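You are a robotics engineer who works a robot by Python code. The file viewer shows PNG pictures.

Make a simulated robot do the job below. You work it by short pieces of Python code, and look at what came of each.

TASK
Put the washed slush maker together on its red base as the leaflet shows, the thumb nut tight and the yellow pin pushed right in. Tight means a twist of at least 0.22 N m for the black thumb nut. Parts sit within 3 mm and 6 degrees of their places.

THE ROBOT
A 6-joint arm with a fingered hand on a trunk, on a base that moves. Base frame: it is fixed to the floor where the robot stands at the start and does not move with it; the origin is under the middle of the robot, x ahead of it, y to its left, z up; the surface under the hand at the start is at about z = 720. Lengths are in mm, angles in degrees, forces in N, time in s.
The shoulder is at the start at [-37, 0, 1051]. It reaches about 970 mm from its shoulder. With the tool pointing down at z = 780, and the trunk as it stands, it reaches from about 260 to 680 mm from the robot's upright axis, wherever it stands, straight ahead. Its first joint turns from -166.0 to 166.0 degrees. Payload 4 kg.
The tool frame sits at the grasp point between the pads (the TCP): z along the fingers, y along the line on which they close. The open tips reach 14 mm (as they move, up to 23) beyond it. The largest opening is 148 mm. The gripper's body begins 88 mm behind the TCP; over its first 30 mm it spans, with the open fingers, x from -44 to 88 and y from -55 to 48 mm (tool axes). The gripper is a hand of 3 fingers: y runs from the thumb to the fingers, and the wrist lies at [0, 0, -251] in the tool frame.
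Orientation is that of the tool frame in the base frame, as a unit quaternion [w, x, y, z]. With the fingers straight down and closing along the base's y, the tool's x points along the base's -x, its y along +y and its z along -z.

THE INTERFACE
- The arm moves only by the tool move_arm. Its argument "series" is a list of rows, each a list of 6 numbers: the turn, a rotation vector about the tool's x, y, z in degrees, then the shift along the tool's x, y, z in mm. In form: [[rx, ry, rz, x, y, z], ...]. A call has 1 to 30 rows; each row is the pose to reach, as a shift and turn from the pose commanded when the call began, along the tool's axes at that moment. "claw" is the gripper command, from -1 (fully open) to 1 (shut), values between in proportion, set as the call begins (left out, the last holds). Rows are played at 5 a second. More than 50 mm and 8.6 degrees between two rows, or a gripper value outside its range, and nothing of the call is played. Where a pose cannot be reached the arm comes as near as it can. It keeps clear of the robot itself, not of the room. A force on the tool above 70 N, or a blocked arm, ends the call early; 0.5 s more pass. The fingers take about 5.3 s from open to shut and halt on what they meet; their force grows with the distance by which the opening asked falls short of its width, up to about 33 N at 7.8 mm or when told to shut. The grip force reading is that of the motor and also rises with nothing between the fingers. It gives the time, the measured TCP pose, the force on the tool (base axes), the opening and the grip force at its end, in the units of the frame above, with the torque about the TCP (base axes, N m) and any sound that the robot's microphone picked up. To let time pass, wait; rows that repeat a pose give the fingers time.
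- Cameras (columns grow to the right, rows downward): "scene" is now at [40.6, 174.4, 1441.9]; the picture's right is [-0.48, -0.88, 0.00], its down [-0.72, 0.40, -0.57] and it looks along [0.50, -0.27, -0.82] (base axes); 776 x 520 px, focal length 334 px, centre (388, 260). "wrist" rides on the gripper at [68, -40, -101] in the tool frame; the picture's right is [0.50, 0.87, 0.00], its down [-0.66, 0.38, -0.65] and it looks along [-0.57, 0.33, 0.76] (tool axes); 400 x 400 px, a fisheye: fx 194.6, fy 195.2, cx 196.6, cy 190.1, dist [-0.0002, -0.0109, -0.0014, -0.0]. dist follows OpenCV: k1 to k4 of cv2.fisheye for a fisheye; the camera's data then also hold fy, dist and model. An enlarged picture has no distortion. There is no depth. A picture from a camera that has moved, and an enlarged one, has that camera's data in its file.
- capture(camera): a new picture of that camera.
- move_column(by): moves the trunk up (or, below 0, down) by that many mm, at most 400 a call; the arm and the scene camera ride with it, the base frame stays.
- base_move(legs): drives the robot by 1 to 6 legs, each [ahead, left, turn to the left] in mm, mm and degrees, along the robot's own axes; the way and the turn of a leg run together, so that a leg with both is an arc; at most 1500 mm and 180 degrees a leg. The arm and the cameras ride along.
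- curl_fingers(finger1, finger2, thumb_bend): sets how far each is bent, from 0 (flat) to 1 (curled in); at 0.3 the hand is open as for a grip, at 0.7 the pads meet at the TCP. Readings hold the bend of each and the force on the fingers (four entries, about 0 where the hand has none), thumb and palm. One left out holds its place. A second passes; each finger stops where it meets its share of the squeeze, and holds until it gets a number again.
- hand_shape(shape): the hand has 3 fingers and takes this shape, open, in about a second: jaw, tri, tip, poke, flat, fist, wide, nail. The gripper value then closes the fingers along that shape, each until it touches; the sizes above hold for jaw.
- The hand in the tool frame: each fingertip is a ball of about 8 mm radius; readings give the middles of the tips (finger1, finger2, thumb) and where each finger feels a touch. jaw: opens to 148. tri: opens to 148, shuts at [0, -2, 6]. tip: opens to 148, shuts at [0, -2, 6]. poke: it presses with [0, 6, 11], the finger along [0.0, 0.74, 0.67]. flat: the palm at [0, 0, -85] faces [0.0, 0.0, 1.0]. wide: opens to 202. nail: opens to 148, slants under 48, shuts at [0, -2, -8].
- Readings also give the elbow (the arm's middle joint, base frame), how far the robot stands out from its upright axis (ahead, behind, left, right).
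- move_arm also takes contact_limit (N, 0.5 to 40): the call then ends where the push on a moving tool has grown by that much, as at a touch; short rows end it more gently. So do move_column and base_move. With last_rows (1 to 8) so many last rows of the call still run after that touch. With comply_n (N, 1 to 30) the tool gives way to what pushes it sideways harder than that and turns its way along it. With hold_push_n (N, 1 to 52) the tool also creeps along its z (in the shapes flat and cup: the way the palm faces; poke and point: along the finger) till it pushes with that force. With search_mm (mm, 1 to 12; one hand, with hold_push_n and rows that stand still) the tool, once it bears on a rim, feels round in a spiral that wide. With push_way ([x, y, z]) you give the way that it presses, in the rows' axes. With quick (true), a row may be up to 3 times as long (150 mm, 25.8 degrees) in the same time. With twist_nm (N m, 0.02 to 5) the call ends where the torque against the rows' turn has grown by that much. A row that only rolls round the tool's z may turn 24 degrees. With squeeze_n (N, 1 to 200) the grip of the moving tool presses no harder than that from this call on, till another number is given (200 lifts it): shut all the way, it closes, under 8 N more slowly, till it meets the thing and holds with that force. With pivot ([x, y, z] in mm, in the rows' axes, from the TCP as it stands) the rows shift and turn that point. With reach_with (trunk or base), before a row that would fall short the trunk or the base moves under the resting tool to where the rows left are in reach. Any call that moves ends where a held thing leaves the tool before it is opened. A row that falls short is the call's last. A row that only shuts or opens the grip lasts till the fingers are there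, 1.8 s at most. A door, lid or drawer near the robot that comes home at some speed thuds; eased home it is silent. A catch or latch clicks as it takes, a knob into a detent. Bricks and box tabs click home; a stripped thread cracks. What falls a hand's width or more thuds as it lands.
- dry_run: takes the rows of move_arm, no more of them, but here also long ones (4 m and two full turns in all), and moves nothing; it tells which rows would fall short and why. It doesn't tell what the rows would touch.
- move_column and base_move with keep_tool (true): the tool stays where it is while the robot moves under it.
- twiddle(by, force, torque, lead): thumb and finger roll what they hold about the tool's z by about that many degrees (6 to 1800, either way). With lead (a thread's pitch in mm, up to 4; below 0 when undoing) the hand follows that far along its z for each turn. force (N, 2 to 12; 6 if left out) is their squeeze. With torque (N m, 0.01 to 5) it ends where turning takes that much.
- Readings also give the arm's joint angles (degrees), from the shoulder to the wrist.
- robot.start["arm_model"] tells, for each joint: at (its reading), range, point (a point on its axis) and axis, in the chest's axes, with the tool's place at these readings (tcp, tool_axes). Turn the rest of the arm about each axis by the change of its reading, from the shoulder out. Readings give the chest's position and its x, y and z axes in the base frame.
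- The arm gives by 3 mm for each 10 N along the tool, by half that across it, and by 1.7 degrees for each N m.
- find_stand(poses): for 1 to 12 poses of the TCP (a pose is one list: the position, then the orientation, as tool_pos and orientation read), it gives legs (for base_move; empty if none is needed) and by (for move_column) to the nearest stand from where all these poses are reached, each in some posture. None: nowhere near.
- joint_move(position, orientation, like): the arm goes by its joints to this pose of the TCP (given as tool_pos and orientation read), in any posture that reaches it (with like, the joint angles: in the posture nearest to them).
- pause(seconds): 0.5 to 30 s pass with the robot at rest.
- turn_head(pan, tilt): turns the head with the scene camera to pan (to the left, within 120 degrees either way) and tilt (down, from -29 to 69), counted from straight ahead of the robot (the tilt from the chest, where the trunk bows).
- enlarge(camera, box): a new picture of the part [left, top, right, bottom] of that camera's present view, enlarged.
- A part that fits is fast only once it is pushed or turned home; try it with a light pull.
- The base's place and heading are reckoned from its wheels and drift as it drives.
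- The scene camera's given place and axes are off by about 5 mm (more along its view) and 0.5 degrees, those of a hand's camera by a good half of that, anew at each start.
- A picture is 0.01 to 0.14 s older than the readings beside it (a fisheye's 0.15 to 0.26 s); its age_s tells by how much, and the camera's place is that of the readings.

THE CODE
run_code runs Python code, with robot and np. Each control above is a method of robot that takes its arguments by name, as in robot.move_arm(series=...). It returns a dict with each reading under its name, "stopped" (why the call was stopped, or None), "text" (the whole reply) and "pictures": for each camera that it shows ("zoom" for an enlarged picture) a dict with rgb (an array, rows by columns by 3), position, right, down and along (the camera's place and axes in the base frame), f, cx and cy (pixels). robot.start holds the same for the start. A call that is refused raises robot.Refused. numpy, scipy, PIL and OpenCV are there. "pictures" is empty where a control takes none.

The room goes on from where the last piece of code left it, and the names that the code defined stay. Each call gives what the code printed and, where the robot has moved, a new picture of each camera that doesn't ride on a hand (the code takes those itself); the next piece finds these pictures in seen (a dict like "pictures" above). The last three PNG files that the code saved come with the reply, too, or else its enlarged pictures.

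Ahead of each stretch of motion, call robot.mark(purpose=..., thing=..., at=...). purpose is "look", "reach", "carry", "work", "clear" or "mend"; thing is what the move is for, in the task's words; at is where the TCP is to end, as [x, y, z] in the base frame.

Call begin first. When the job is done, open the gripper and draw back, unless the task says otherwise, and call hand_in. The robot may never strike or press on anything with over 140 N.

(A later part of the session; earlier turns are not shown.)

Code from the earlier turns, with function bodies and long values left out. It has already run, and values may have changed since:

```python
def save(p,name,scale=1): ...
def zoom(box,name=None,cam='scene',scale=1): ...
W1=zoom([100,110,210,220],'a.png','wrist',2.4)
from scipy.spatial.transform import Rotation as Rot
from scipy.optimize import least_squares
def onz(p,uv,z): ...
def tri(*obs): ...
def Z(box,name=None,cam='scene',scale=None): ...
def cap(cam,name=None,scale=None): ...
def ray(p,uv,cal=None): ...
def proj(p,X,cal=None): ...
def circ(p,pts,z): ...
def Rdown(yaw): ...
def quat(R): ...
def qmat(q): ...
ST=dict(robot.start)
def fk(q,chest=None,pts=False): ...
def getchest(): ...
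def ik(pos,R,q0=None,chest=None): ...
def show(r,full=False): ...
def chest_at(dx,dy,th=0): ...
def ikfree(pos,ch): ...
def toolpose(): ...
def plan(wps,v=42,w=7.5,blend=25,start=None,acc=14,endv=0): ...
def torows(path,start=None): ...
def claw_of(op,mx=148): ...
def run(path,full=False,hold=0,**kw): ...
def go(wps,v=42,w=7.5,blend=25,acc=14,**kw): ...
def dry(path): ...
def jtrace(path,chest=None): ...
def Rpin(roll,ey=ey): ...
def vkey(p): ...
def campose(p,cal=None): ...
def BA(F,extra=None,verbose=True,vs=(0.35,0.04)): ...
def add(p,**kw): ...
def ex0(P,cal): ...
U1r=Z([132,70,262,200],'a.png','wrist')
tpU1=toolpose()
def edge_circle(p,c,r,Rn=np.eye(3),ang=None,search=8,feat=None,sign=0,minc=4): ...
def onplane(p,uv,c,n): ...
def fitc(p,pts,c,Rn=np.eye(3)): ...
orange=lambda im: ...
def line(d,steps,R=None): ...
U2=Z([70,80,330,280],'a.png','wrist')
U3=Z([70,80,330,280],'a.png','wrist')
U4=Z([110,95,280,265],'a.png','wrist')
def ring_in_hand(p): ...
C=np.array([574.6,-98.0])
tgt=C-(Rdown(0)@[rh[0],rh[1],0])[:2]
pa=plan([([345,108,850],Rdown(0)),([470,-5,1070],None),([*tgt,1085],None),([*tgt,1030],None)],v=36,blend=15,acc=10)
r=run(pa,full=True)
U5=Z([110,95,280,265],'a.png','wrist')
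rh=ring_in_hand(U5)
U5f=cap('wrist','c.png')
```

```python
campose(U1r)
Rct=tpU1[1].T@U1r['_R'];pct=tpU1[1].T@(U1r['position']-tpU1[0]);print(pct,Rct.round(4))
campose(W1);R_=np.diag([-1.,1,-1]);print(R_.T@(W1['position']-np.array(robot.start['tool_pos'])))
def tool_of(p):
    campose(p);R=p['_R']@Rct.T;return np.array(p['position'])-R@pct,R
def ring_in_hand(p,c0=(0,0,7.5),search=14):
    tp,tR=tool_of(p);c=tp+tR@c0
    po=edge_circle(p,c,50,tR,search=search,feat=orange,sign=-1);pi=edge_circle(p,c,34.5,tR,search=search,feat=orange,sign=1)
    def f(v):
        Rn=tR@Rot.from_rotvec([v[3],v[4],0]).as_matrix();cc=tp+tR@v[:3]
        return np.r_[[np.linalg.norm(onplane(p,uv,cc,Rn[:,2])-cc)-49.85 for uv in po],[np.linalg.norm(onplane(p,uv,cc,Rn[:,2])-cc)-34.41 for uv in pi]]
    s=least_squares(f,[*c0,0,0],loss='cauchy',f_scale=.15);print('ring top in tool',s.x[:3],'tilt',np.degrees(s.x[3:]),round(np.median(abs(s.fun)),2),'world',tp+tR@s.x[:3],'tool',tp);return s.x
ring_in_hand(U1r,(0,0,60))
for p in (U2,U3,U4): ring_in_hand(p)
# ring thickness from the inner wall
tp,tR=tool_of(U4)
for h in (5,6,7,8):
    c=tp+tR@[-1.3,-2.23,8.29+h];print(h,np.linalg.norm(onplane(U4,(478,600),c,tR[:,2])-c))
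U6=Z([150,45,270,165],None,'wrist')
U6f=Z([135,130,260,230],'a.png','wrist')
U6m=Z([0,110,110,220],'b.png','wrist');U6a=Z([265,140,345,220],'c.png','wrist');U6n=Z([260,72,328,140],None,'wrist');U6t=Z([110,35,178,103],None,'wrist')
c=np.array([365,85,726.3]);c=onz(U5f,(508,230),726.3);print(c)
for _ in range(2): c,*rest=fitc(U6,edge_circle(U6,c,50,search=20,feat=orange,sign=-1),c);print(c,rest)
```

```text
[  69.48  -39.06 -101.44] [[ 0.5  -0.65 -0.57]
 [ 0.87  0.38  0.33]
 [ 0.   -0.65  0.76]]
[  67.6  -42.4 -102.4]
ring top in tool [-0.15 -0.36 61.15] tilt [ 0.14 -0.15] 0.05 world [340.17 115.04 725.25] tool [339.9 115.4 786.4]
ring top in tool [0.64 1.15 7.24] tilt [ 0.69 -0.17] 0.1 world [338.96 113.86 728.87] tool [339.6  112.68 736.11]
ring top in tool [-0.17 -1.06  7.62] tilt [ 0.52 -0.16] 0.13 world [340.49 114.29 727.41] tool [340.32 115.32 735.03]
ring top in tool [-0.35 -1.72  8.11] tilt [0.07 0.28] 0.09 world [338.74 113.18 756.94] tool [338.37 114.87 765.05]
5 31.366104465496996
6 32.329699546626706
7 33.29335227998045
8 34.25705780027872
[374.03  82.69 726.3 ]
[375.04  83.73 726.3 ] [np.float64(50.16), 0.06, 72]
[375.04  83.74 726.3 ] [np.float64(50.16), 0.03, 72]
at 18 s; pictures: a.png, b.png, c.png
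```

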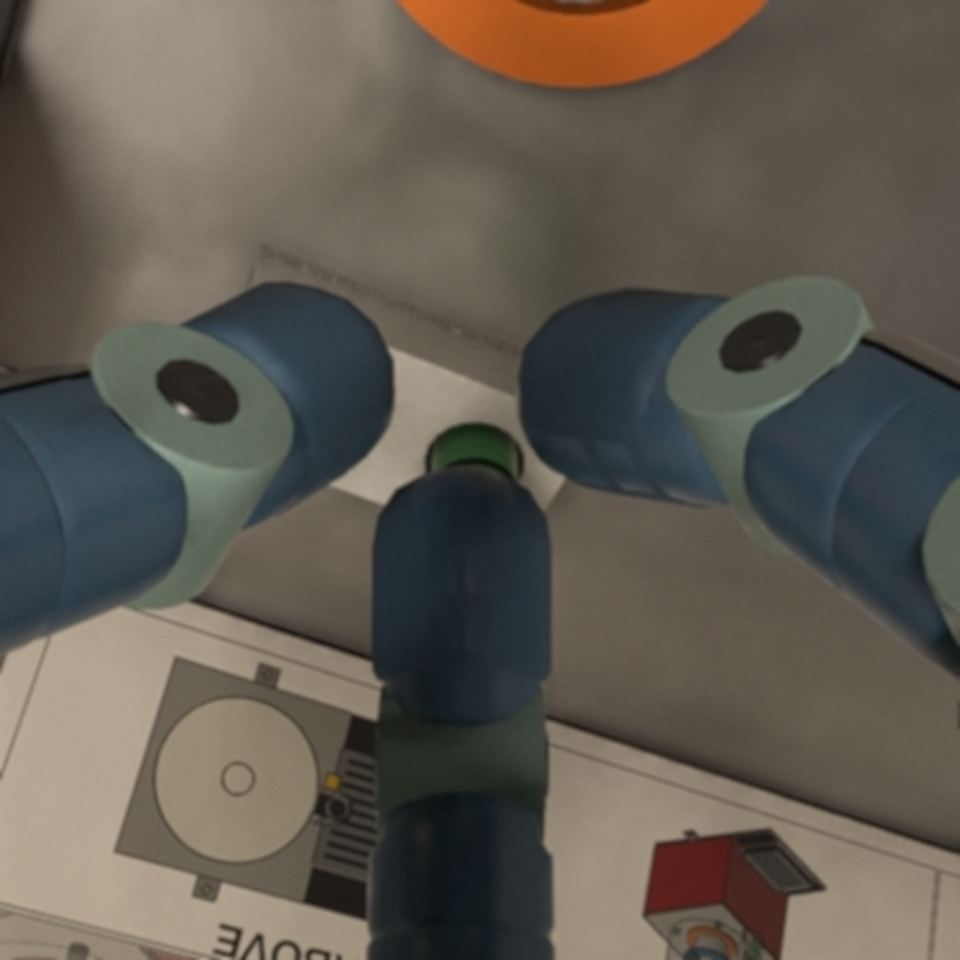

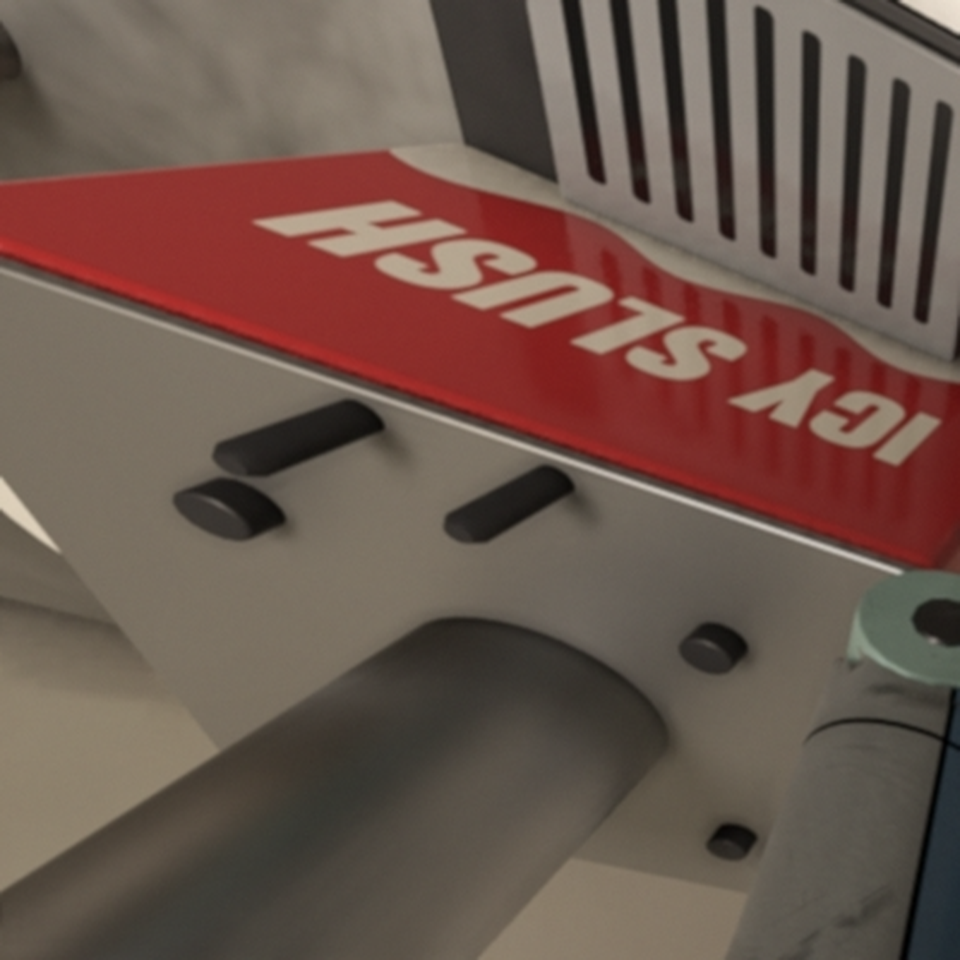

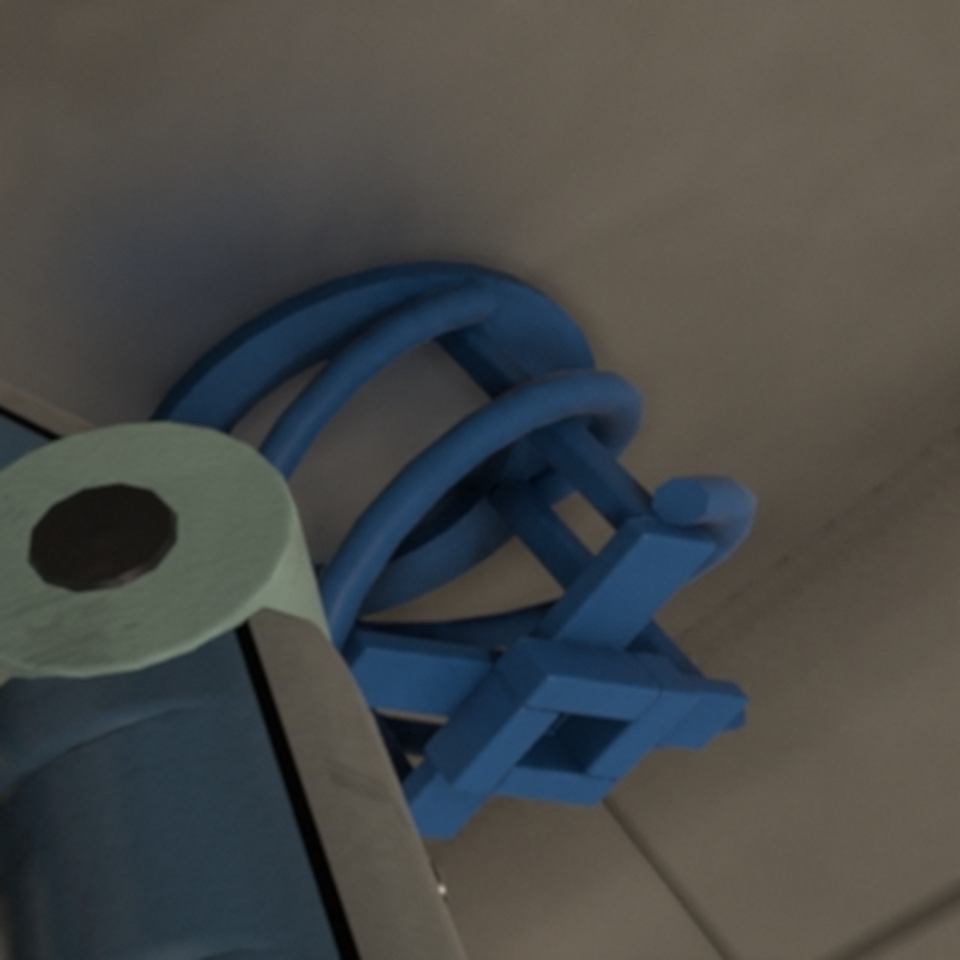

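```python
pct=np.array([68.2,-39.6,-101.2])
EST={'p':(np.array(ST['tool_pos'])+tool_of(U6)[0])/2,'R':Rot.from_matrix([qmat(ST['orientation']),tool_of(U6)[1]]).mean().as_matrix(),'v':0.6,'vr':0.6}
def toolpose(): return EST['p'].copy(),EST['R'].copy()
def upd(p,R,load=np.zeros(3)):
    zt=EST['R'][:,2];defl=0.15*load+0.15*(load@zt)*zt
    k=EST['v']/(EST['v']+1);EST['p']=EST['p']+k*(np.array(p)-defl-EST['p']);EST['v']*=1-k
    k=EST['vr']/(EST['vr']+1);EST['R']=Rot.from_rotvec(k*Rot.from_matrix(R@EST['R'].T).as_rotvec()).as_matrix()@EST['R'];EST['vr']*=1-k
def tilt(R=None):
    R=EST['R'] if R is None else R
    return np.degrees(R[:2,2]),round(float(np.degrees(np.arctan2(-R[0,1],R[1,1]))),2)
def brief(r):
    skip=('bend','shape','elbow','trunk travel','robot x','stands out','chest axes','head pan')
    print(' | '.join(l for l in r['text'].split('\n') if not l.startswith(skip)))
def after(r,end=None,free=False,L=0):
    ST.update({k:v for k,v in r.items() if k!='pictures'});brief(r)
    f=np.array(r.get('mean force',r['force']));f=f if np.linalg.norm(f)>2 else np.zeros(3)
    mp,mR=np.array(r['tool_pos']),qmat(r['orientation'])
    if end is None:
        EST['v']=100;EST['vr']=100
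    else:
        EST['p'],EST['R']=end[0].copy(),end[1].copy();EST['v']+=0.03+min(L/600,.6);EST['vr']+=0.03+min(L/2000,.2)
        if free is not False:
            zt=EST['R'][:,2];defl=0.15*f+0.15*(f@zt)*zt
            EST['p']+=free*((mp-defl-EST['p'])@free)
    upd(mp,mR,f);print('  est',EST['p'],'tilt,yaw',*tilt())
def run(path,hold=0,full=False,**kw):
    path=list(path)+[path[-1]]*hold
    nc=int(np.ceil(len(path)/30));per=int(np.ceil(len(path)/nc))
    for c in range(nc):
        seg=path[c*per:(c+1)*per];p0,R0=toolpose()
        r=robot.move_arm(series=torows(seg),**kw);d=seg[-1][0]-p0;L=np.linalg.norm(d)
        straight=L>1e-3 and all(np.linalg.norm(np.cross(p-p0,d/L))<.3 and np.abs(R-R0).max()<.01 for p,R in seg)
        if 'search_mm' in kw or 'comply_n' in kw: after(r)
        elif r['stopped']: after(r,seg[-1],d/L,L) if straight else after(r)
        elif 'hold_push_n' in kw:
            way=np.array(kw.get('push_way',[0,0,1]),float);after(r,seg[-1],R0@way/np.linalg.norm(way),L)
        else: after(r,seg[-1],False,L)
        if r['stopped']: break
    return r
_seen=set()
def WZ(box,name=None):
    p=Z(box,name,'wrist')
    if vkey(p) not in _seen:
        _seen.add(vkey(p));f=np.array(ST['force']);tp,tR=tool_of(p);upd(tp,tR,f if np.linalg.norm(f)>2 else np.zeros(3));print('  cam says',tp,'est',EST['p'])
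    p['est']=toolpose();return p
c=np.array([375,83.7,728]);c,*rest=fitc(U6,edge_circle(U6,c,50,search=20,feat=orange,sign=-1),c);print(c,rest)
Tr=Z([230,370,360,457]);c2,*rest=fitc(Tr,edge_circle(Tr,c,50,search=14,feat=orange,sign=-1,minc=15),c);print(c2,rest)
ringc=(c[:2]+c2[:2])/2
robot.mark(purpose='mend',thing='orange seal ring',at=[*ringc,735])
r=robot.hand_shape(shape='nail');after(r,toolpose())
r=go([([*ringc,800],Rdown(0)),([*ringc,742],None)],claw=claw_of(112),blend=15,v=36)
U7=WZ([70,80,330,280],'a.png');ring_in_hand(U7,(0,0,14))
```

```text
[374.77  83.43 728.  ] [np.float64(49.87), 0.06, 72]
[374.2   83.78 728.  ] [np.float64(49.83), 0.04, 66]
time: 18.9 | tool_pos: [394.0, 70.8, 923.9] | orientation: [-0.004, 0.003, 1.0, -0.002] | force: [1.0, -1.0, -0.5] | torque: [0.02, -0.03, 0.02] | opening: 138.9 | grip_force: 0.0 | finger forces: [0.0, 0.1, 0.0, 0.0, 0.1, 0.0] | fingertips: [[67.1, 38.3, 8.1], [-67.8, 39.4, 7.8], [-0.5, -78.0, 7.7]] | joint angles: [-43.6, 25.6, 0.0, 122.6, -7.3, 28.6, -39.6] | chest position: [66.5, -213.8, 1159.4]
  est [393.92  70.42 924.31] tilt,yaw [-0.49 -0.08] -0.37
time: 21.1 | tool_pos: [372.0, 82.5, 741.3] | orientation: [0.002, -0.002, 1.0, 0.001] | force: [-0.6, 0.4, 0.8] | torque: [0.03, 0.03, -0.01] | opening: 110.6 | grip_force: 0.0 | finger forces: [0.0, 0.1, 0.1, 0.0, 0.1, 0.0] | fingertips: [[55.2, 31.7, 6.0], [-54.6, 31.8, 5.5], [-0.2, -63.8, 6.0]] | joint angles: [-45.4, 52.5, 0.0, 118.2, -36.2, 6.5, -8.7] | joints allow a turn about the tool's z of: [190.0, -160.0] | chest position: [66.5, -213.8, 1159.4]
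  est [373.44  83.14 741.71] tilt,yaw [0.08 0.04] 0.08
  cam says [372.77  82.29 741.75] est [373.24  82.89 741.72]
ring top in tool [-2.55  2.02 15.55] tilt [0.67 0.05] 0.11 world [375.37  84.4  726.23] tool [372.77  82.29 741.75]
at 21 s; pictures: scene, a.png
```

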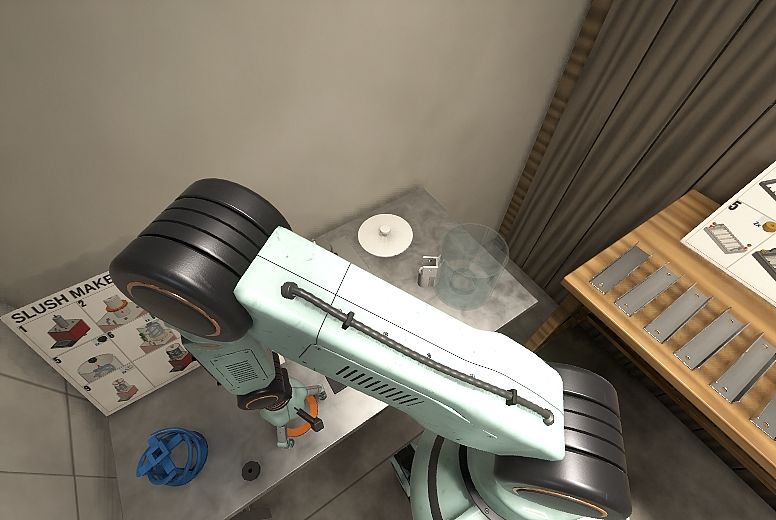

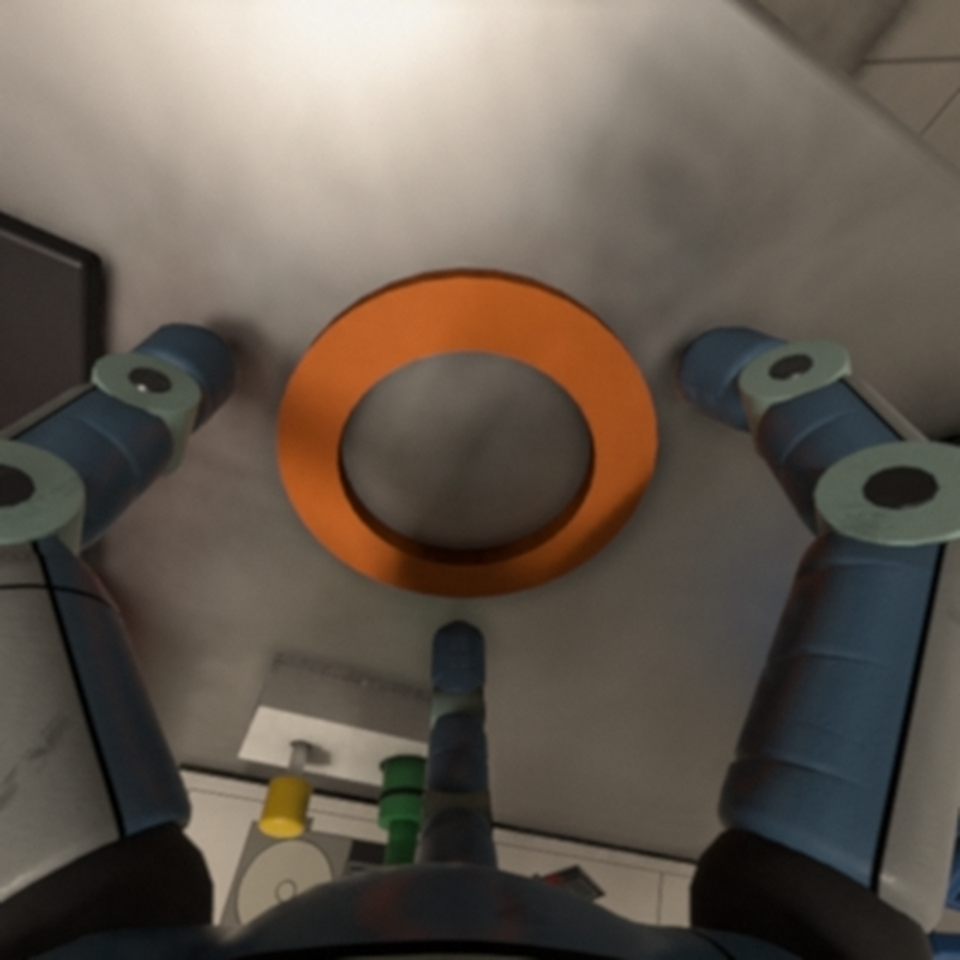

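```python
r=run(line([2.3,1.8,-8.0],[4,3,1]))
r=run([toolpose()]*3,claw=1,squeeze_n=3)
U8=WZ([110,95,280,265]);ring_in_hand(U8)
r=run([toolpose()]*5,hold_push_n=20)
U9=WZ([110,95,280,265],'a.png');ring_in_hand(U9)
```

```text
time: 21.9 | tool_pos: [376.0, 85.2, 734.4] | orientation: [0.002, -0.002, 1.0, 0.002] | force: [-0.5, 0.4, -0.1] | torque: [0.01, 0.02, 0.01] | opening: 110.6 | grip_force: 0.1 | finger forces: [0.0, 0.0, 0.0, 0.1, 0.0, 0.0] | fingertips: [[55.2, 31.7, 6.0], [-54.6, 31.8, 5.5], [-0.2, -63.8, 6.0]] | joint angles: [-45.3, 53.6, 0.0, 116.9, -35.3, 6.7, -9.7] | joints allow a turn about the tool's z of: [190.0, -160.0] | chest position: [66.5, -213.8, 1159.4]
  est [375.66  84.82 733.89] tilt,yaw [0.13 0.14] 0.12
time: 23.5 | tool_pos: [376.0, 85.4, 734.7] | orientation: [0.002, -0.002, 1.0, 0.002] | force: [0.4, 0.5, 0.4] | mean force: [-0.12, 0.28, 0.11] | torque: [0.01, 0.01, -0.01] | opening: 94.0 | grip_force: 3.3 | finger forces: [2.9, 2.5, 0.0, 0.0, 2.8, 0.1] | fingertips: [[48.6, 27.9, 6.3], [-46.4, 25.7, 6.3], [0.2, -58.0, 6.4]] | touch: [[42.9, 23.8, 6.8], [-40.3, 22.8, 6.9], [0.1, -52.1, 6.8]] | joint angles: [-45.3, 53.6, 0.0, 116.9, -35.4, 6.7, -9.7] | joints allow a turn about the tool's z of: [190.0, -160.0] | chest position: [66.4, -213.8, 1159.4]
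  est [375.73  84.95 734.07] tilt,yaw [0.15 0.16] 0.14
  cam says [375.55  86.57 734.41] est [375.7   85.24 734.13]
ring top in tool [-1.32 -3.23  7.97] tilt [0.6  0.18] 0.07 world [376.88  83.4  726.41] tool [375.55  86.57 734.41]
time: 24.7 | tool_pos: [375.6, 86.2, 733.8] | orientation: [0.001, -0.002, 1.0, 0.005] | force: [2.0, 0.4, 18.7] | mean force: [1.44, 0.96, 16.81] | torque: [0.17, 0.05, 0.03] | opening: 93.2 | grip_force: 3.3 | finger forces: [10.2, 8.8, 0.0, 0.0, 5.2, 0.1] | fingertips: [[46.9, 28.8, 5.1], [-46.3, 26.8, 5.7], [0.2, -58.0, 6.4]] | touch: [[48.2, 24.9, 12.3], [-45.6, 25.1, 12.3], [0.3, -56.8, 9.3]] | joint angles: [-45.1, 53.8, 0.0, 116.9, -34.4, 6.2, -10.8] | joints allow a turn about the tool's z of: [190.0, -170.0] | chest position: [65.6, -214.3, 1159.3]
  est [375.66  85.4  728.76] tilt,yaw [0.13 0.26] 0.15
  cam says [374.22  84.52 734.03] est [375.4   85.26 728.71]
ring top in tool [-1.92 -3.07  6.78] tilt [ 0.95 -0.01] 0.07 world [376.13  81.53 727.22] tool [374.22  84.52 734.03]
at 25 s; pictures: scene, a.png
```

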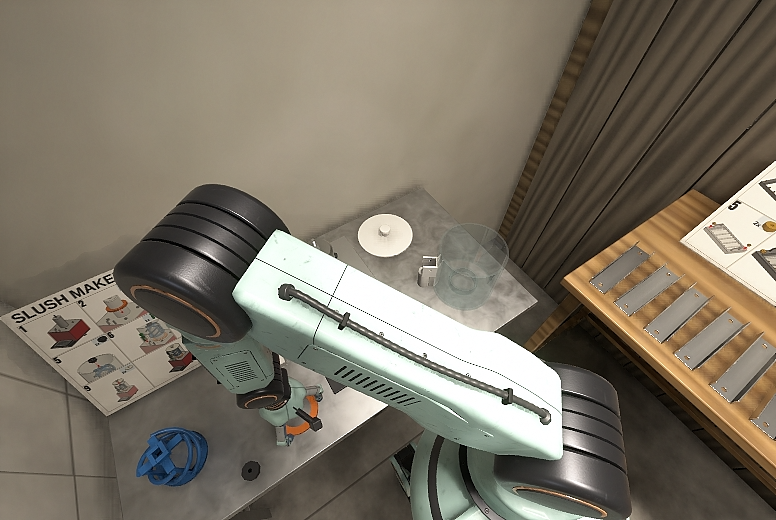

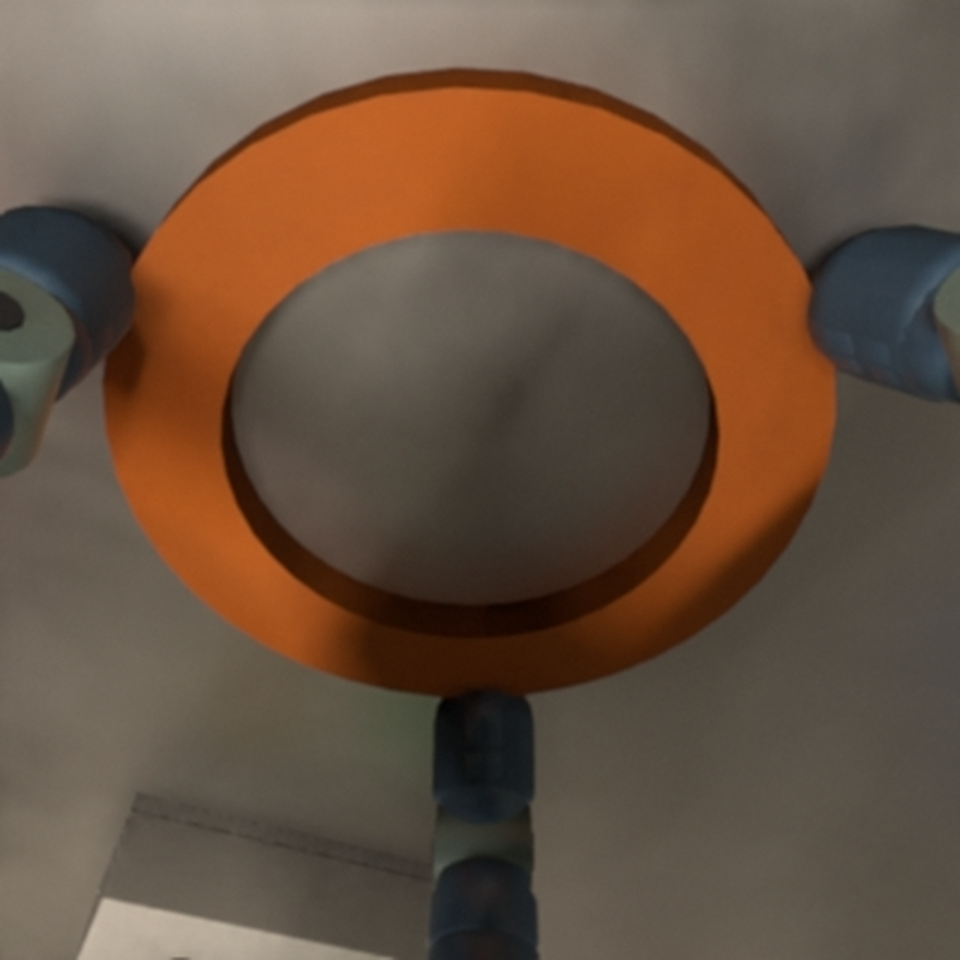

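```python
r=run(line([0,0,13],[3,4,4,2]))
Ua=WZ([110,95,280,265]);ring_in_hand(Ua)
r=robot.pause(seconds=2);brief(r)
Ub=WZ([110,95,280,265],'a.png');ring_in_hand(Ub)
```

```text
time: 25.8 | tool_pos: [376.0, 86.6, 740.4] | orientation: [0.0, -0.002, 1.0, 0.003] | force: [-0.4, -0.4, -1.3] | torque: [0.05, 0.02, 0.0] | opening: 93.9 | grip_force: 3.0 | finger forces: [3.0, 2.4, 0.1, 0.0, 2.9, 0.0] | fingertips: [[47.0, 27.8, 6.5], [-46.0, 25.8, 6.9], [0.2, -58.0, 6.4]] | touch: [[42.7, 23.9, 7.3], [-39.3, 23.1, 8.6], [1.1, -51.8, 6.7]] | joint angles: [-45.3, 52.7, 0.0, 117.2, -30.9, 7.3, -14.2] | joints allow a turn about the tool's z of: [190.0, -160.0] | chest position: [66.7, -214.2, 1158.6]
  est [375.5   85.48 741.49] tilt,yaw [0.08 0.32] 0.16
  cam says [375.55  85.68 740.54] est [375.51  85.51 741.35]
ring top in tool [-1.44 -3.46  7.89] tilt [0.91 0.32] 0.07 world [377.    82.27 732.63] tool [375.55  85.68 740.54]
time: 27.8 | tool_pos: [375.8, 86.5, 740.2] | orientation: [0.0, -0.002, 1.0, 0.002] | force: [-0.2, -0.2, 0.0] | mean force: [0.21, -0.2, -0.29] | torque: [0.01, 0.02, 0.0] | opening: 93.9 | grip_force: 2.9 | finger forces: [3.0, 2.5, 0.0, 0.0, 2.9, 0.0] | fingertips: [[47.0, 27.8, 6.5], [-46.0, 25.8, 6.9], [0.2, -58.0, 6.4]] | touch: [[43.0, 24.1, 7.4], [-40.7, 23.2, 8.1], [0.7, -51.6, 6.9]] | joint angles: [-45.3, 52.7, 0.0, 117.2, -30.9, 7.2, -14.2] | chest position: [66.7, -214.2, 1158.6]
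  cam says [375.42  85.55 740.3 ] est [375.5   85.52 741.22]
ring top in tool [-1.43 -3.45  7.9 ] tilt [0.92 0.3 ] 0.07 world [376.85  82.15 732.39] tool [375.42  85.55 740.3 ]
at 28 s; pictures: scene, a.png
```

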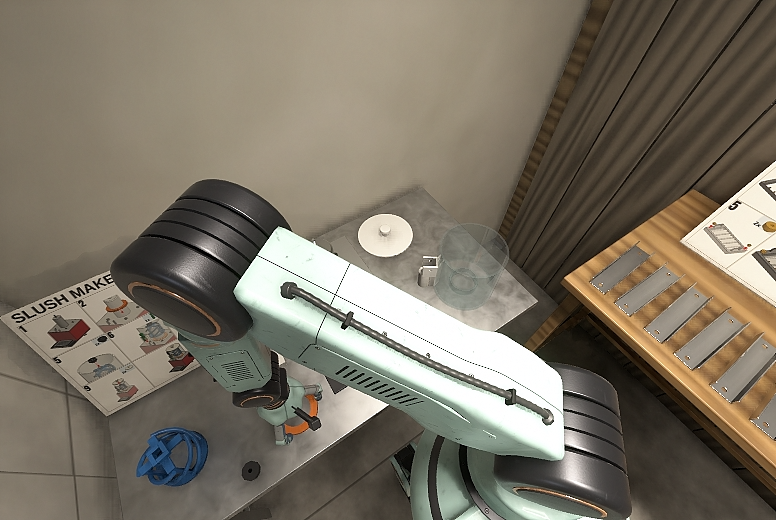

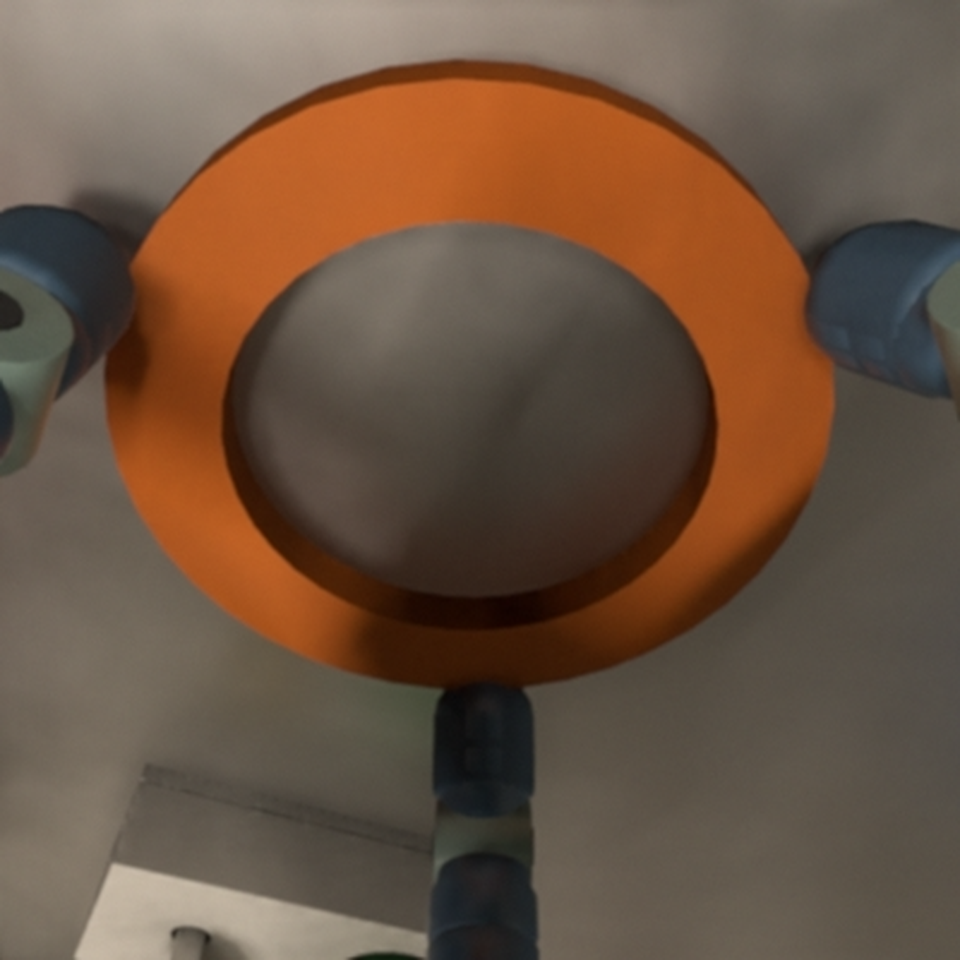

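```python
robot.mark(purpose='carry',thing='orange seal ring',at=[574,-96,947])
r=go([([392,72,805],Rdown(0))],v=16,acc=4)
Uc=WZ([110,95,280,265],'a.png');rh=ring_in_hand(Uc)
```

```text
time: 29.9 | tool_pos: [391.7, 71.7, 804.1] | orientation: [-0.002, -0.002, 1.0, -0.002] | force: [1.0, -0.1, -0.8] | torque: [0.0, 0.0, 0.01] | opening: 93.9 | grip_force: 2.7 | finger forces: [3.0, 2.3, 0.0, 0.0, 3.0, 0.0] | fingertips: [[47.0, 27.8, 6.5], [-46.0, 25.8, 6.9], [0.2, -58.0, 6.4]] | touch: [[43.6, 23.3, 7.2], [-40.4, 22.7, 7.8], [0.7, -52.0, 7.1]] | joint angles: [-43.0, 43.1, 0.0, 120.2, -15.9, 13.5, -31.6] | joints allow a turn about the tool's z of: [200.0, -140.0] | chest position: [66.7, -214.2, 1158.6]
  est [391.94  71.94 804.81] tilt,yaw [-0.03 -0.03] 0.03
  cam says [391.99  71.27 804.39] est [391.95  71.82 804.74]
ring top in tool [-1.39 -3.51  7.83] tilt [1.03 0.53] 0.11 world [393.35  67.76 796.56] tool [391.99  71.27 804.39]
at 30 s; pictures: scene, a.png
```

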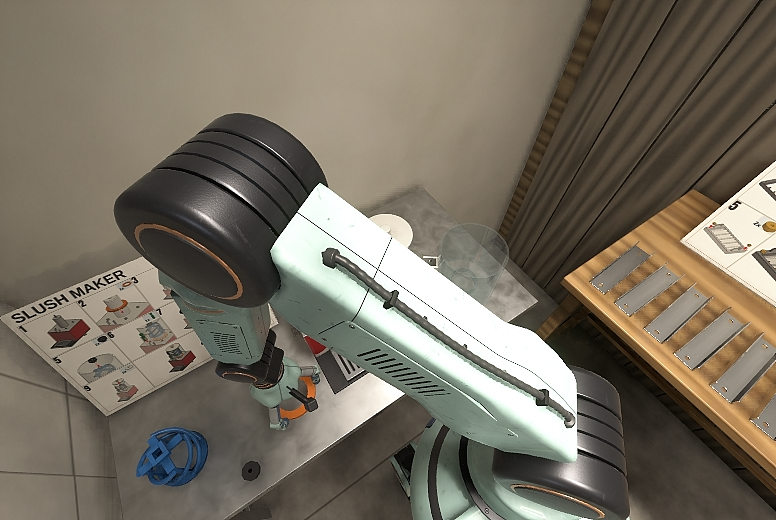

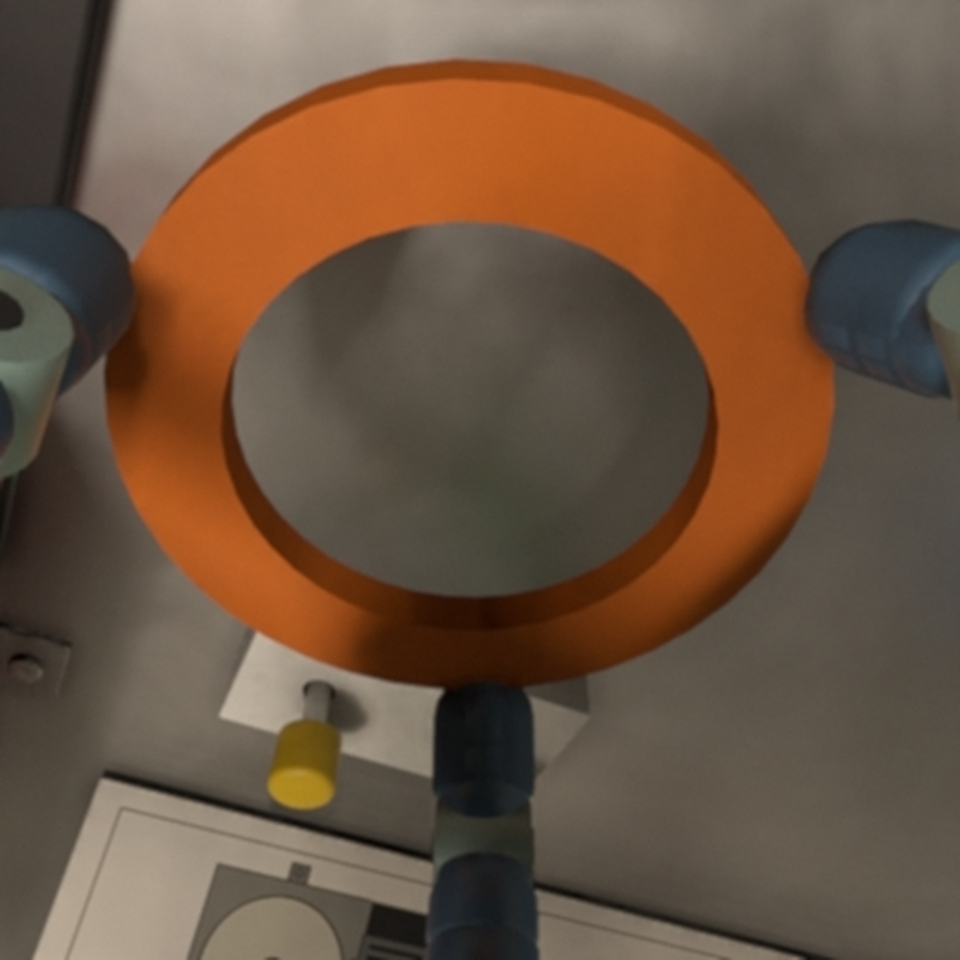

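```python
tgt=C-(Rdown(0)@[rh[0],rh[1],0])[:2]
pa=plan([([418,47,900],Rdown(0)),([500,-28,1065],None),([*tgt,1070],None),([*tgt,1022],None)],v=18,blend=12,acc=4)
print(len(pa));r=run(pa)
Ud=WZ([110,95,280,265],'a.png');rh=ring_in_hand(Ud)
Uds=Z([255,195,385,282],'b.png');Udf=cap('wrist','c.png')
```

```text
29
time: 36.0 | tool_pos: [574.4, -93.3, 1022.8] | orientation: [0.0, 0.002, 1.0, -0.003] | force: [0.3, -0.4, -0.4] | torque: [0.04, -0.02, -0.04] | opening: 93.9 | grip_force: 3.0 | finger forces: [3.1, 2.3, 0.1, 0.1, 2.9, 0.0] | fingertips: [[47.0, 27.8, 6.5], [-46.0, 25.8, 6.9], [0.2, -58.0, 6.4]] | touch: [[43.1, 24.0, 6.8], [-41.1, 23.1, 8.4], [0.5, -51.7, 7.7]] | joint angles: [-14.3, 22.3, 0.0, 103.4, -2.2, 49.1, -73.9] | joints allow a turn about the tool's z of: [240.0, -90.0] | chest position: [66.8, -214.2, 1158.6]
  est [ 573.72  -93.98 1022.34] tilt,yaw [-0.   -0.08] -0.06
  cam says [ 573.    -94.07 1022.68] est [ 573.51  -94.01 1022.44]
ring top in tool [-1.52 -3.56  7.84] tilt [0.67 0.53] 0.09 world [ 574.51  -97.66 1014.85] tool [ 573.    -94.07 1022.68]
at 36 s; pictures: scene, a.png, b.png, c.png
```

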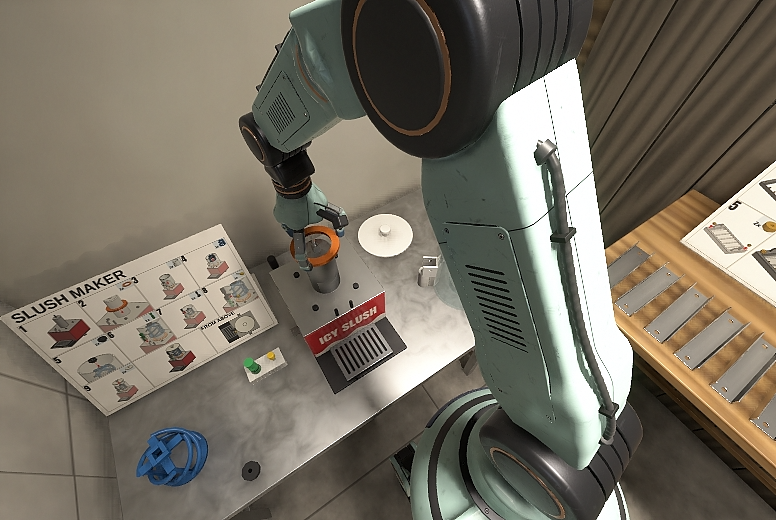

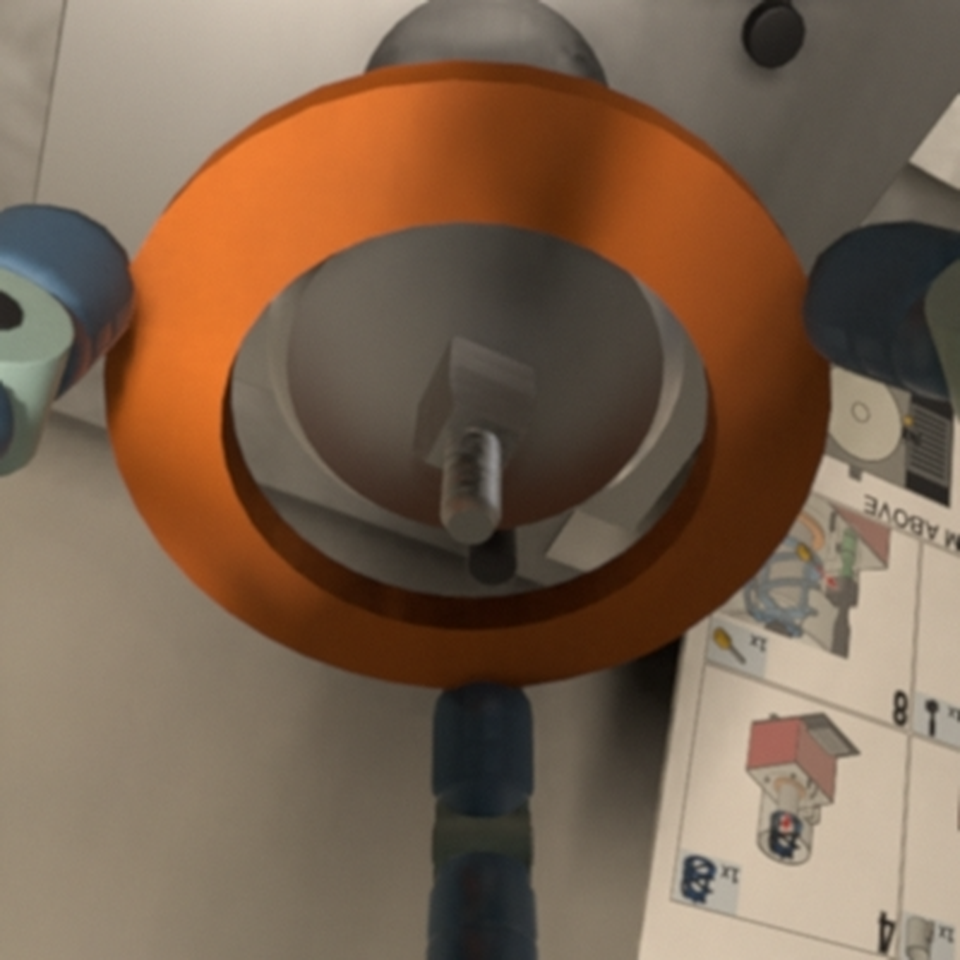

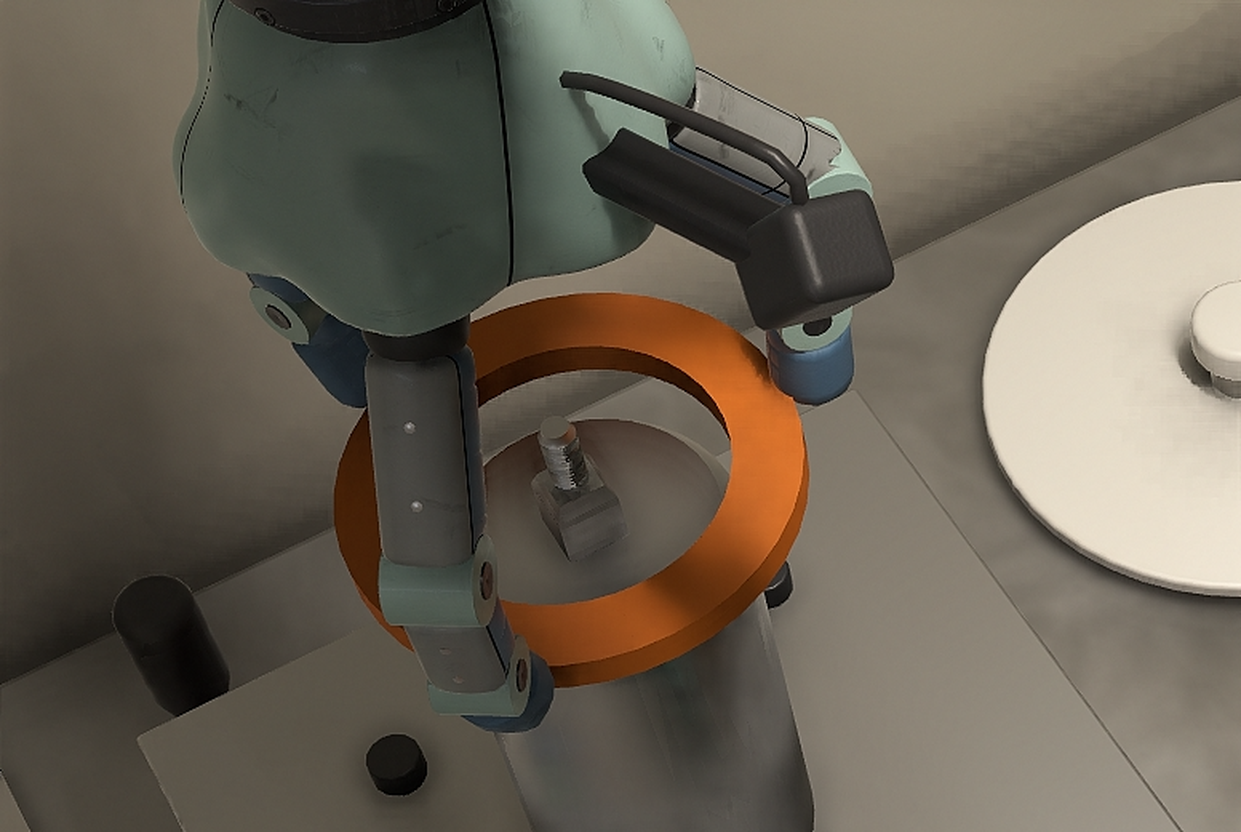

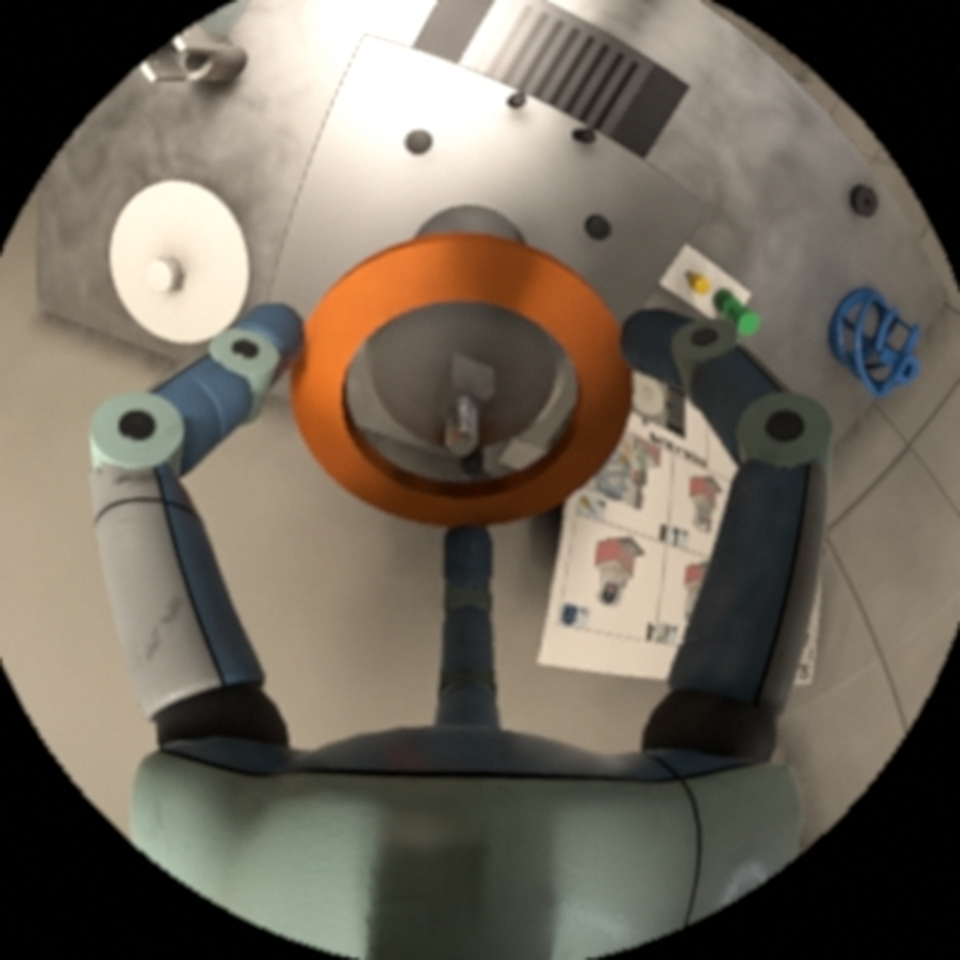

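```python
Ud2=WZ([140,5,300,120],'a.png');Ud3=WZ([160,135,228,203],'b.png');Ud4=WZ([265,70,390,175],'c.png');Ud5=WZ([35,65,115,150]);Uds2=Z([260,230,400,340])
```

```text
at 36 s; pictures: a.png, b.png, c.png
```

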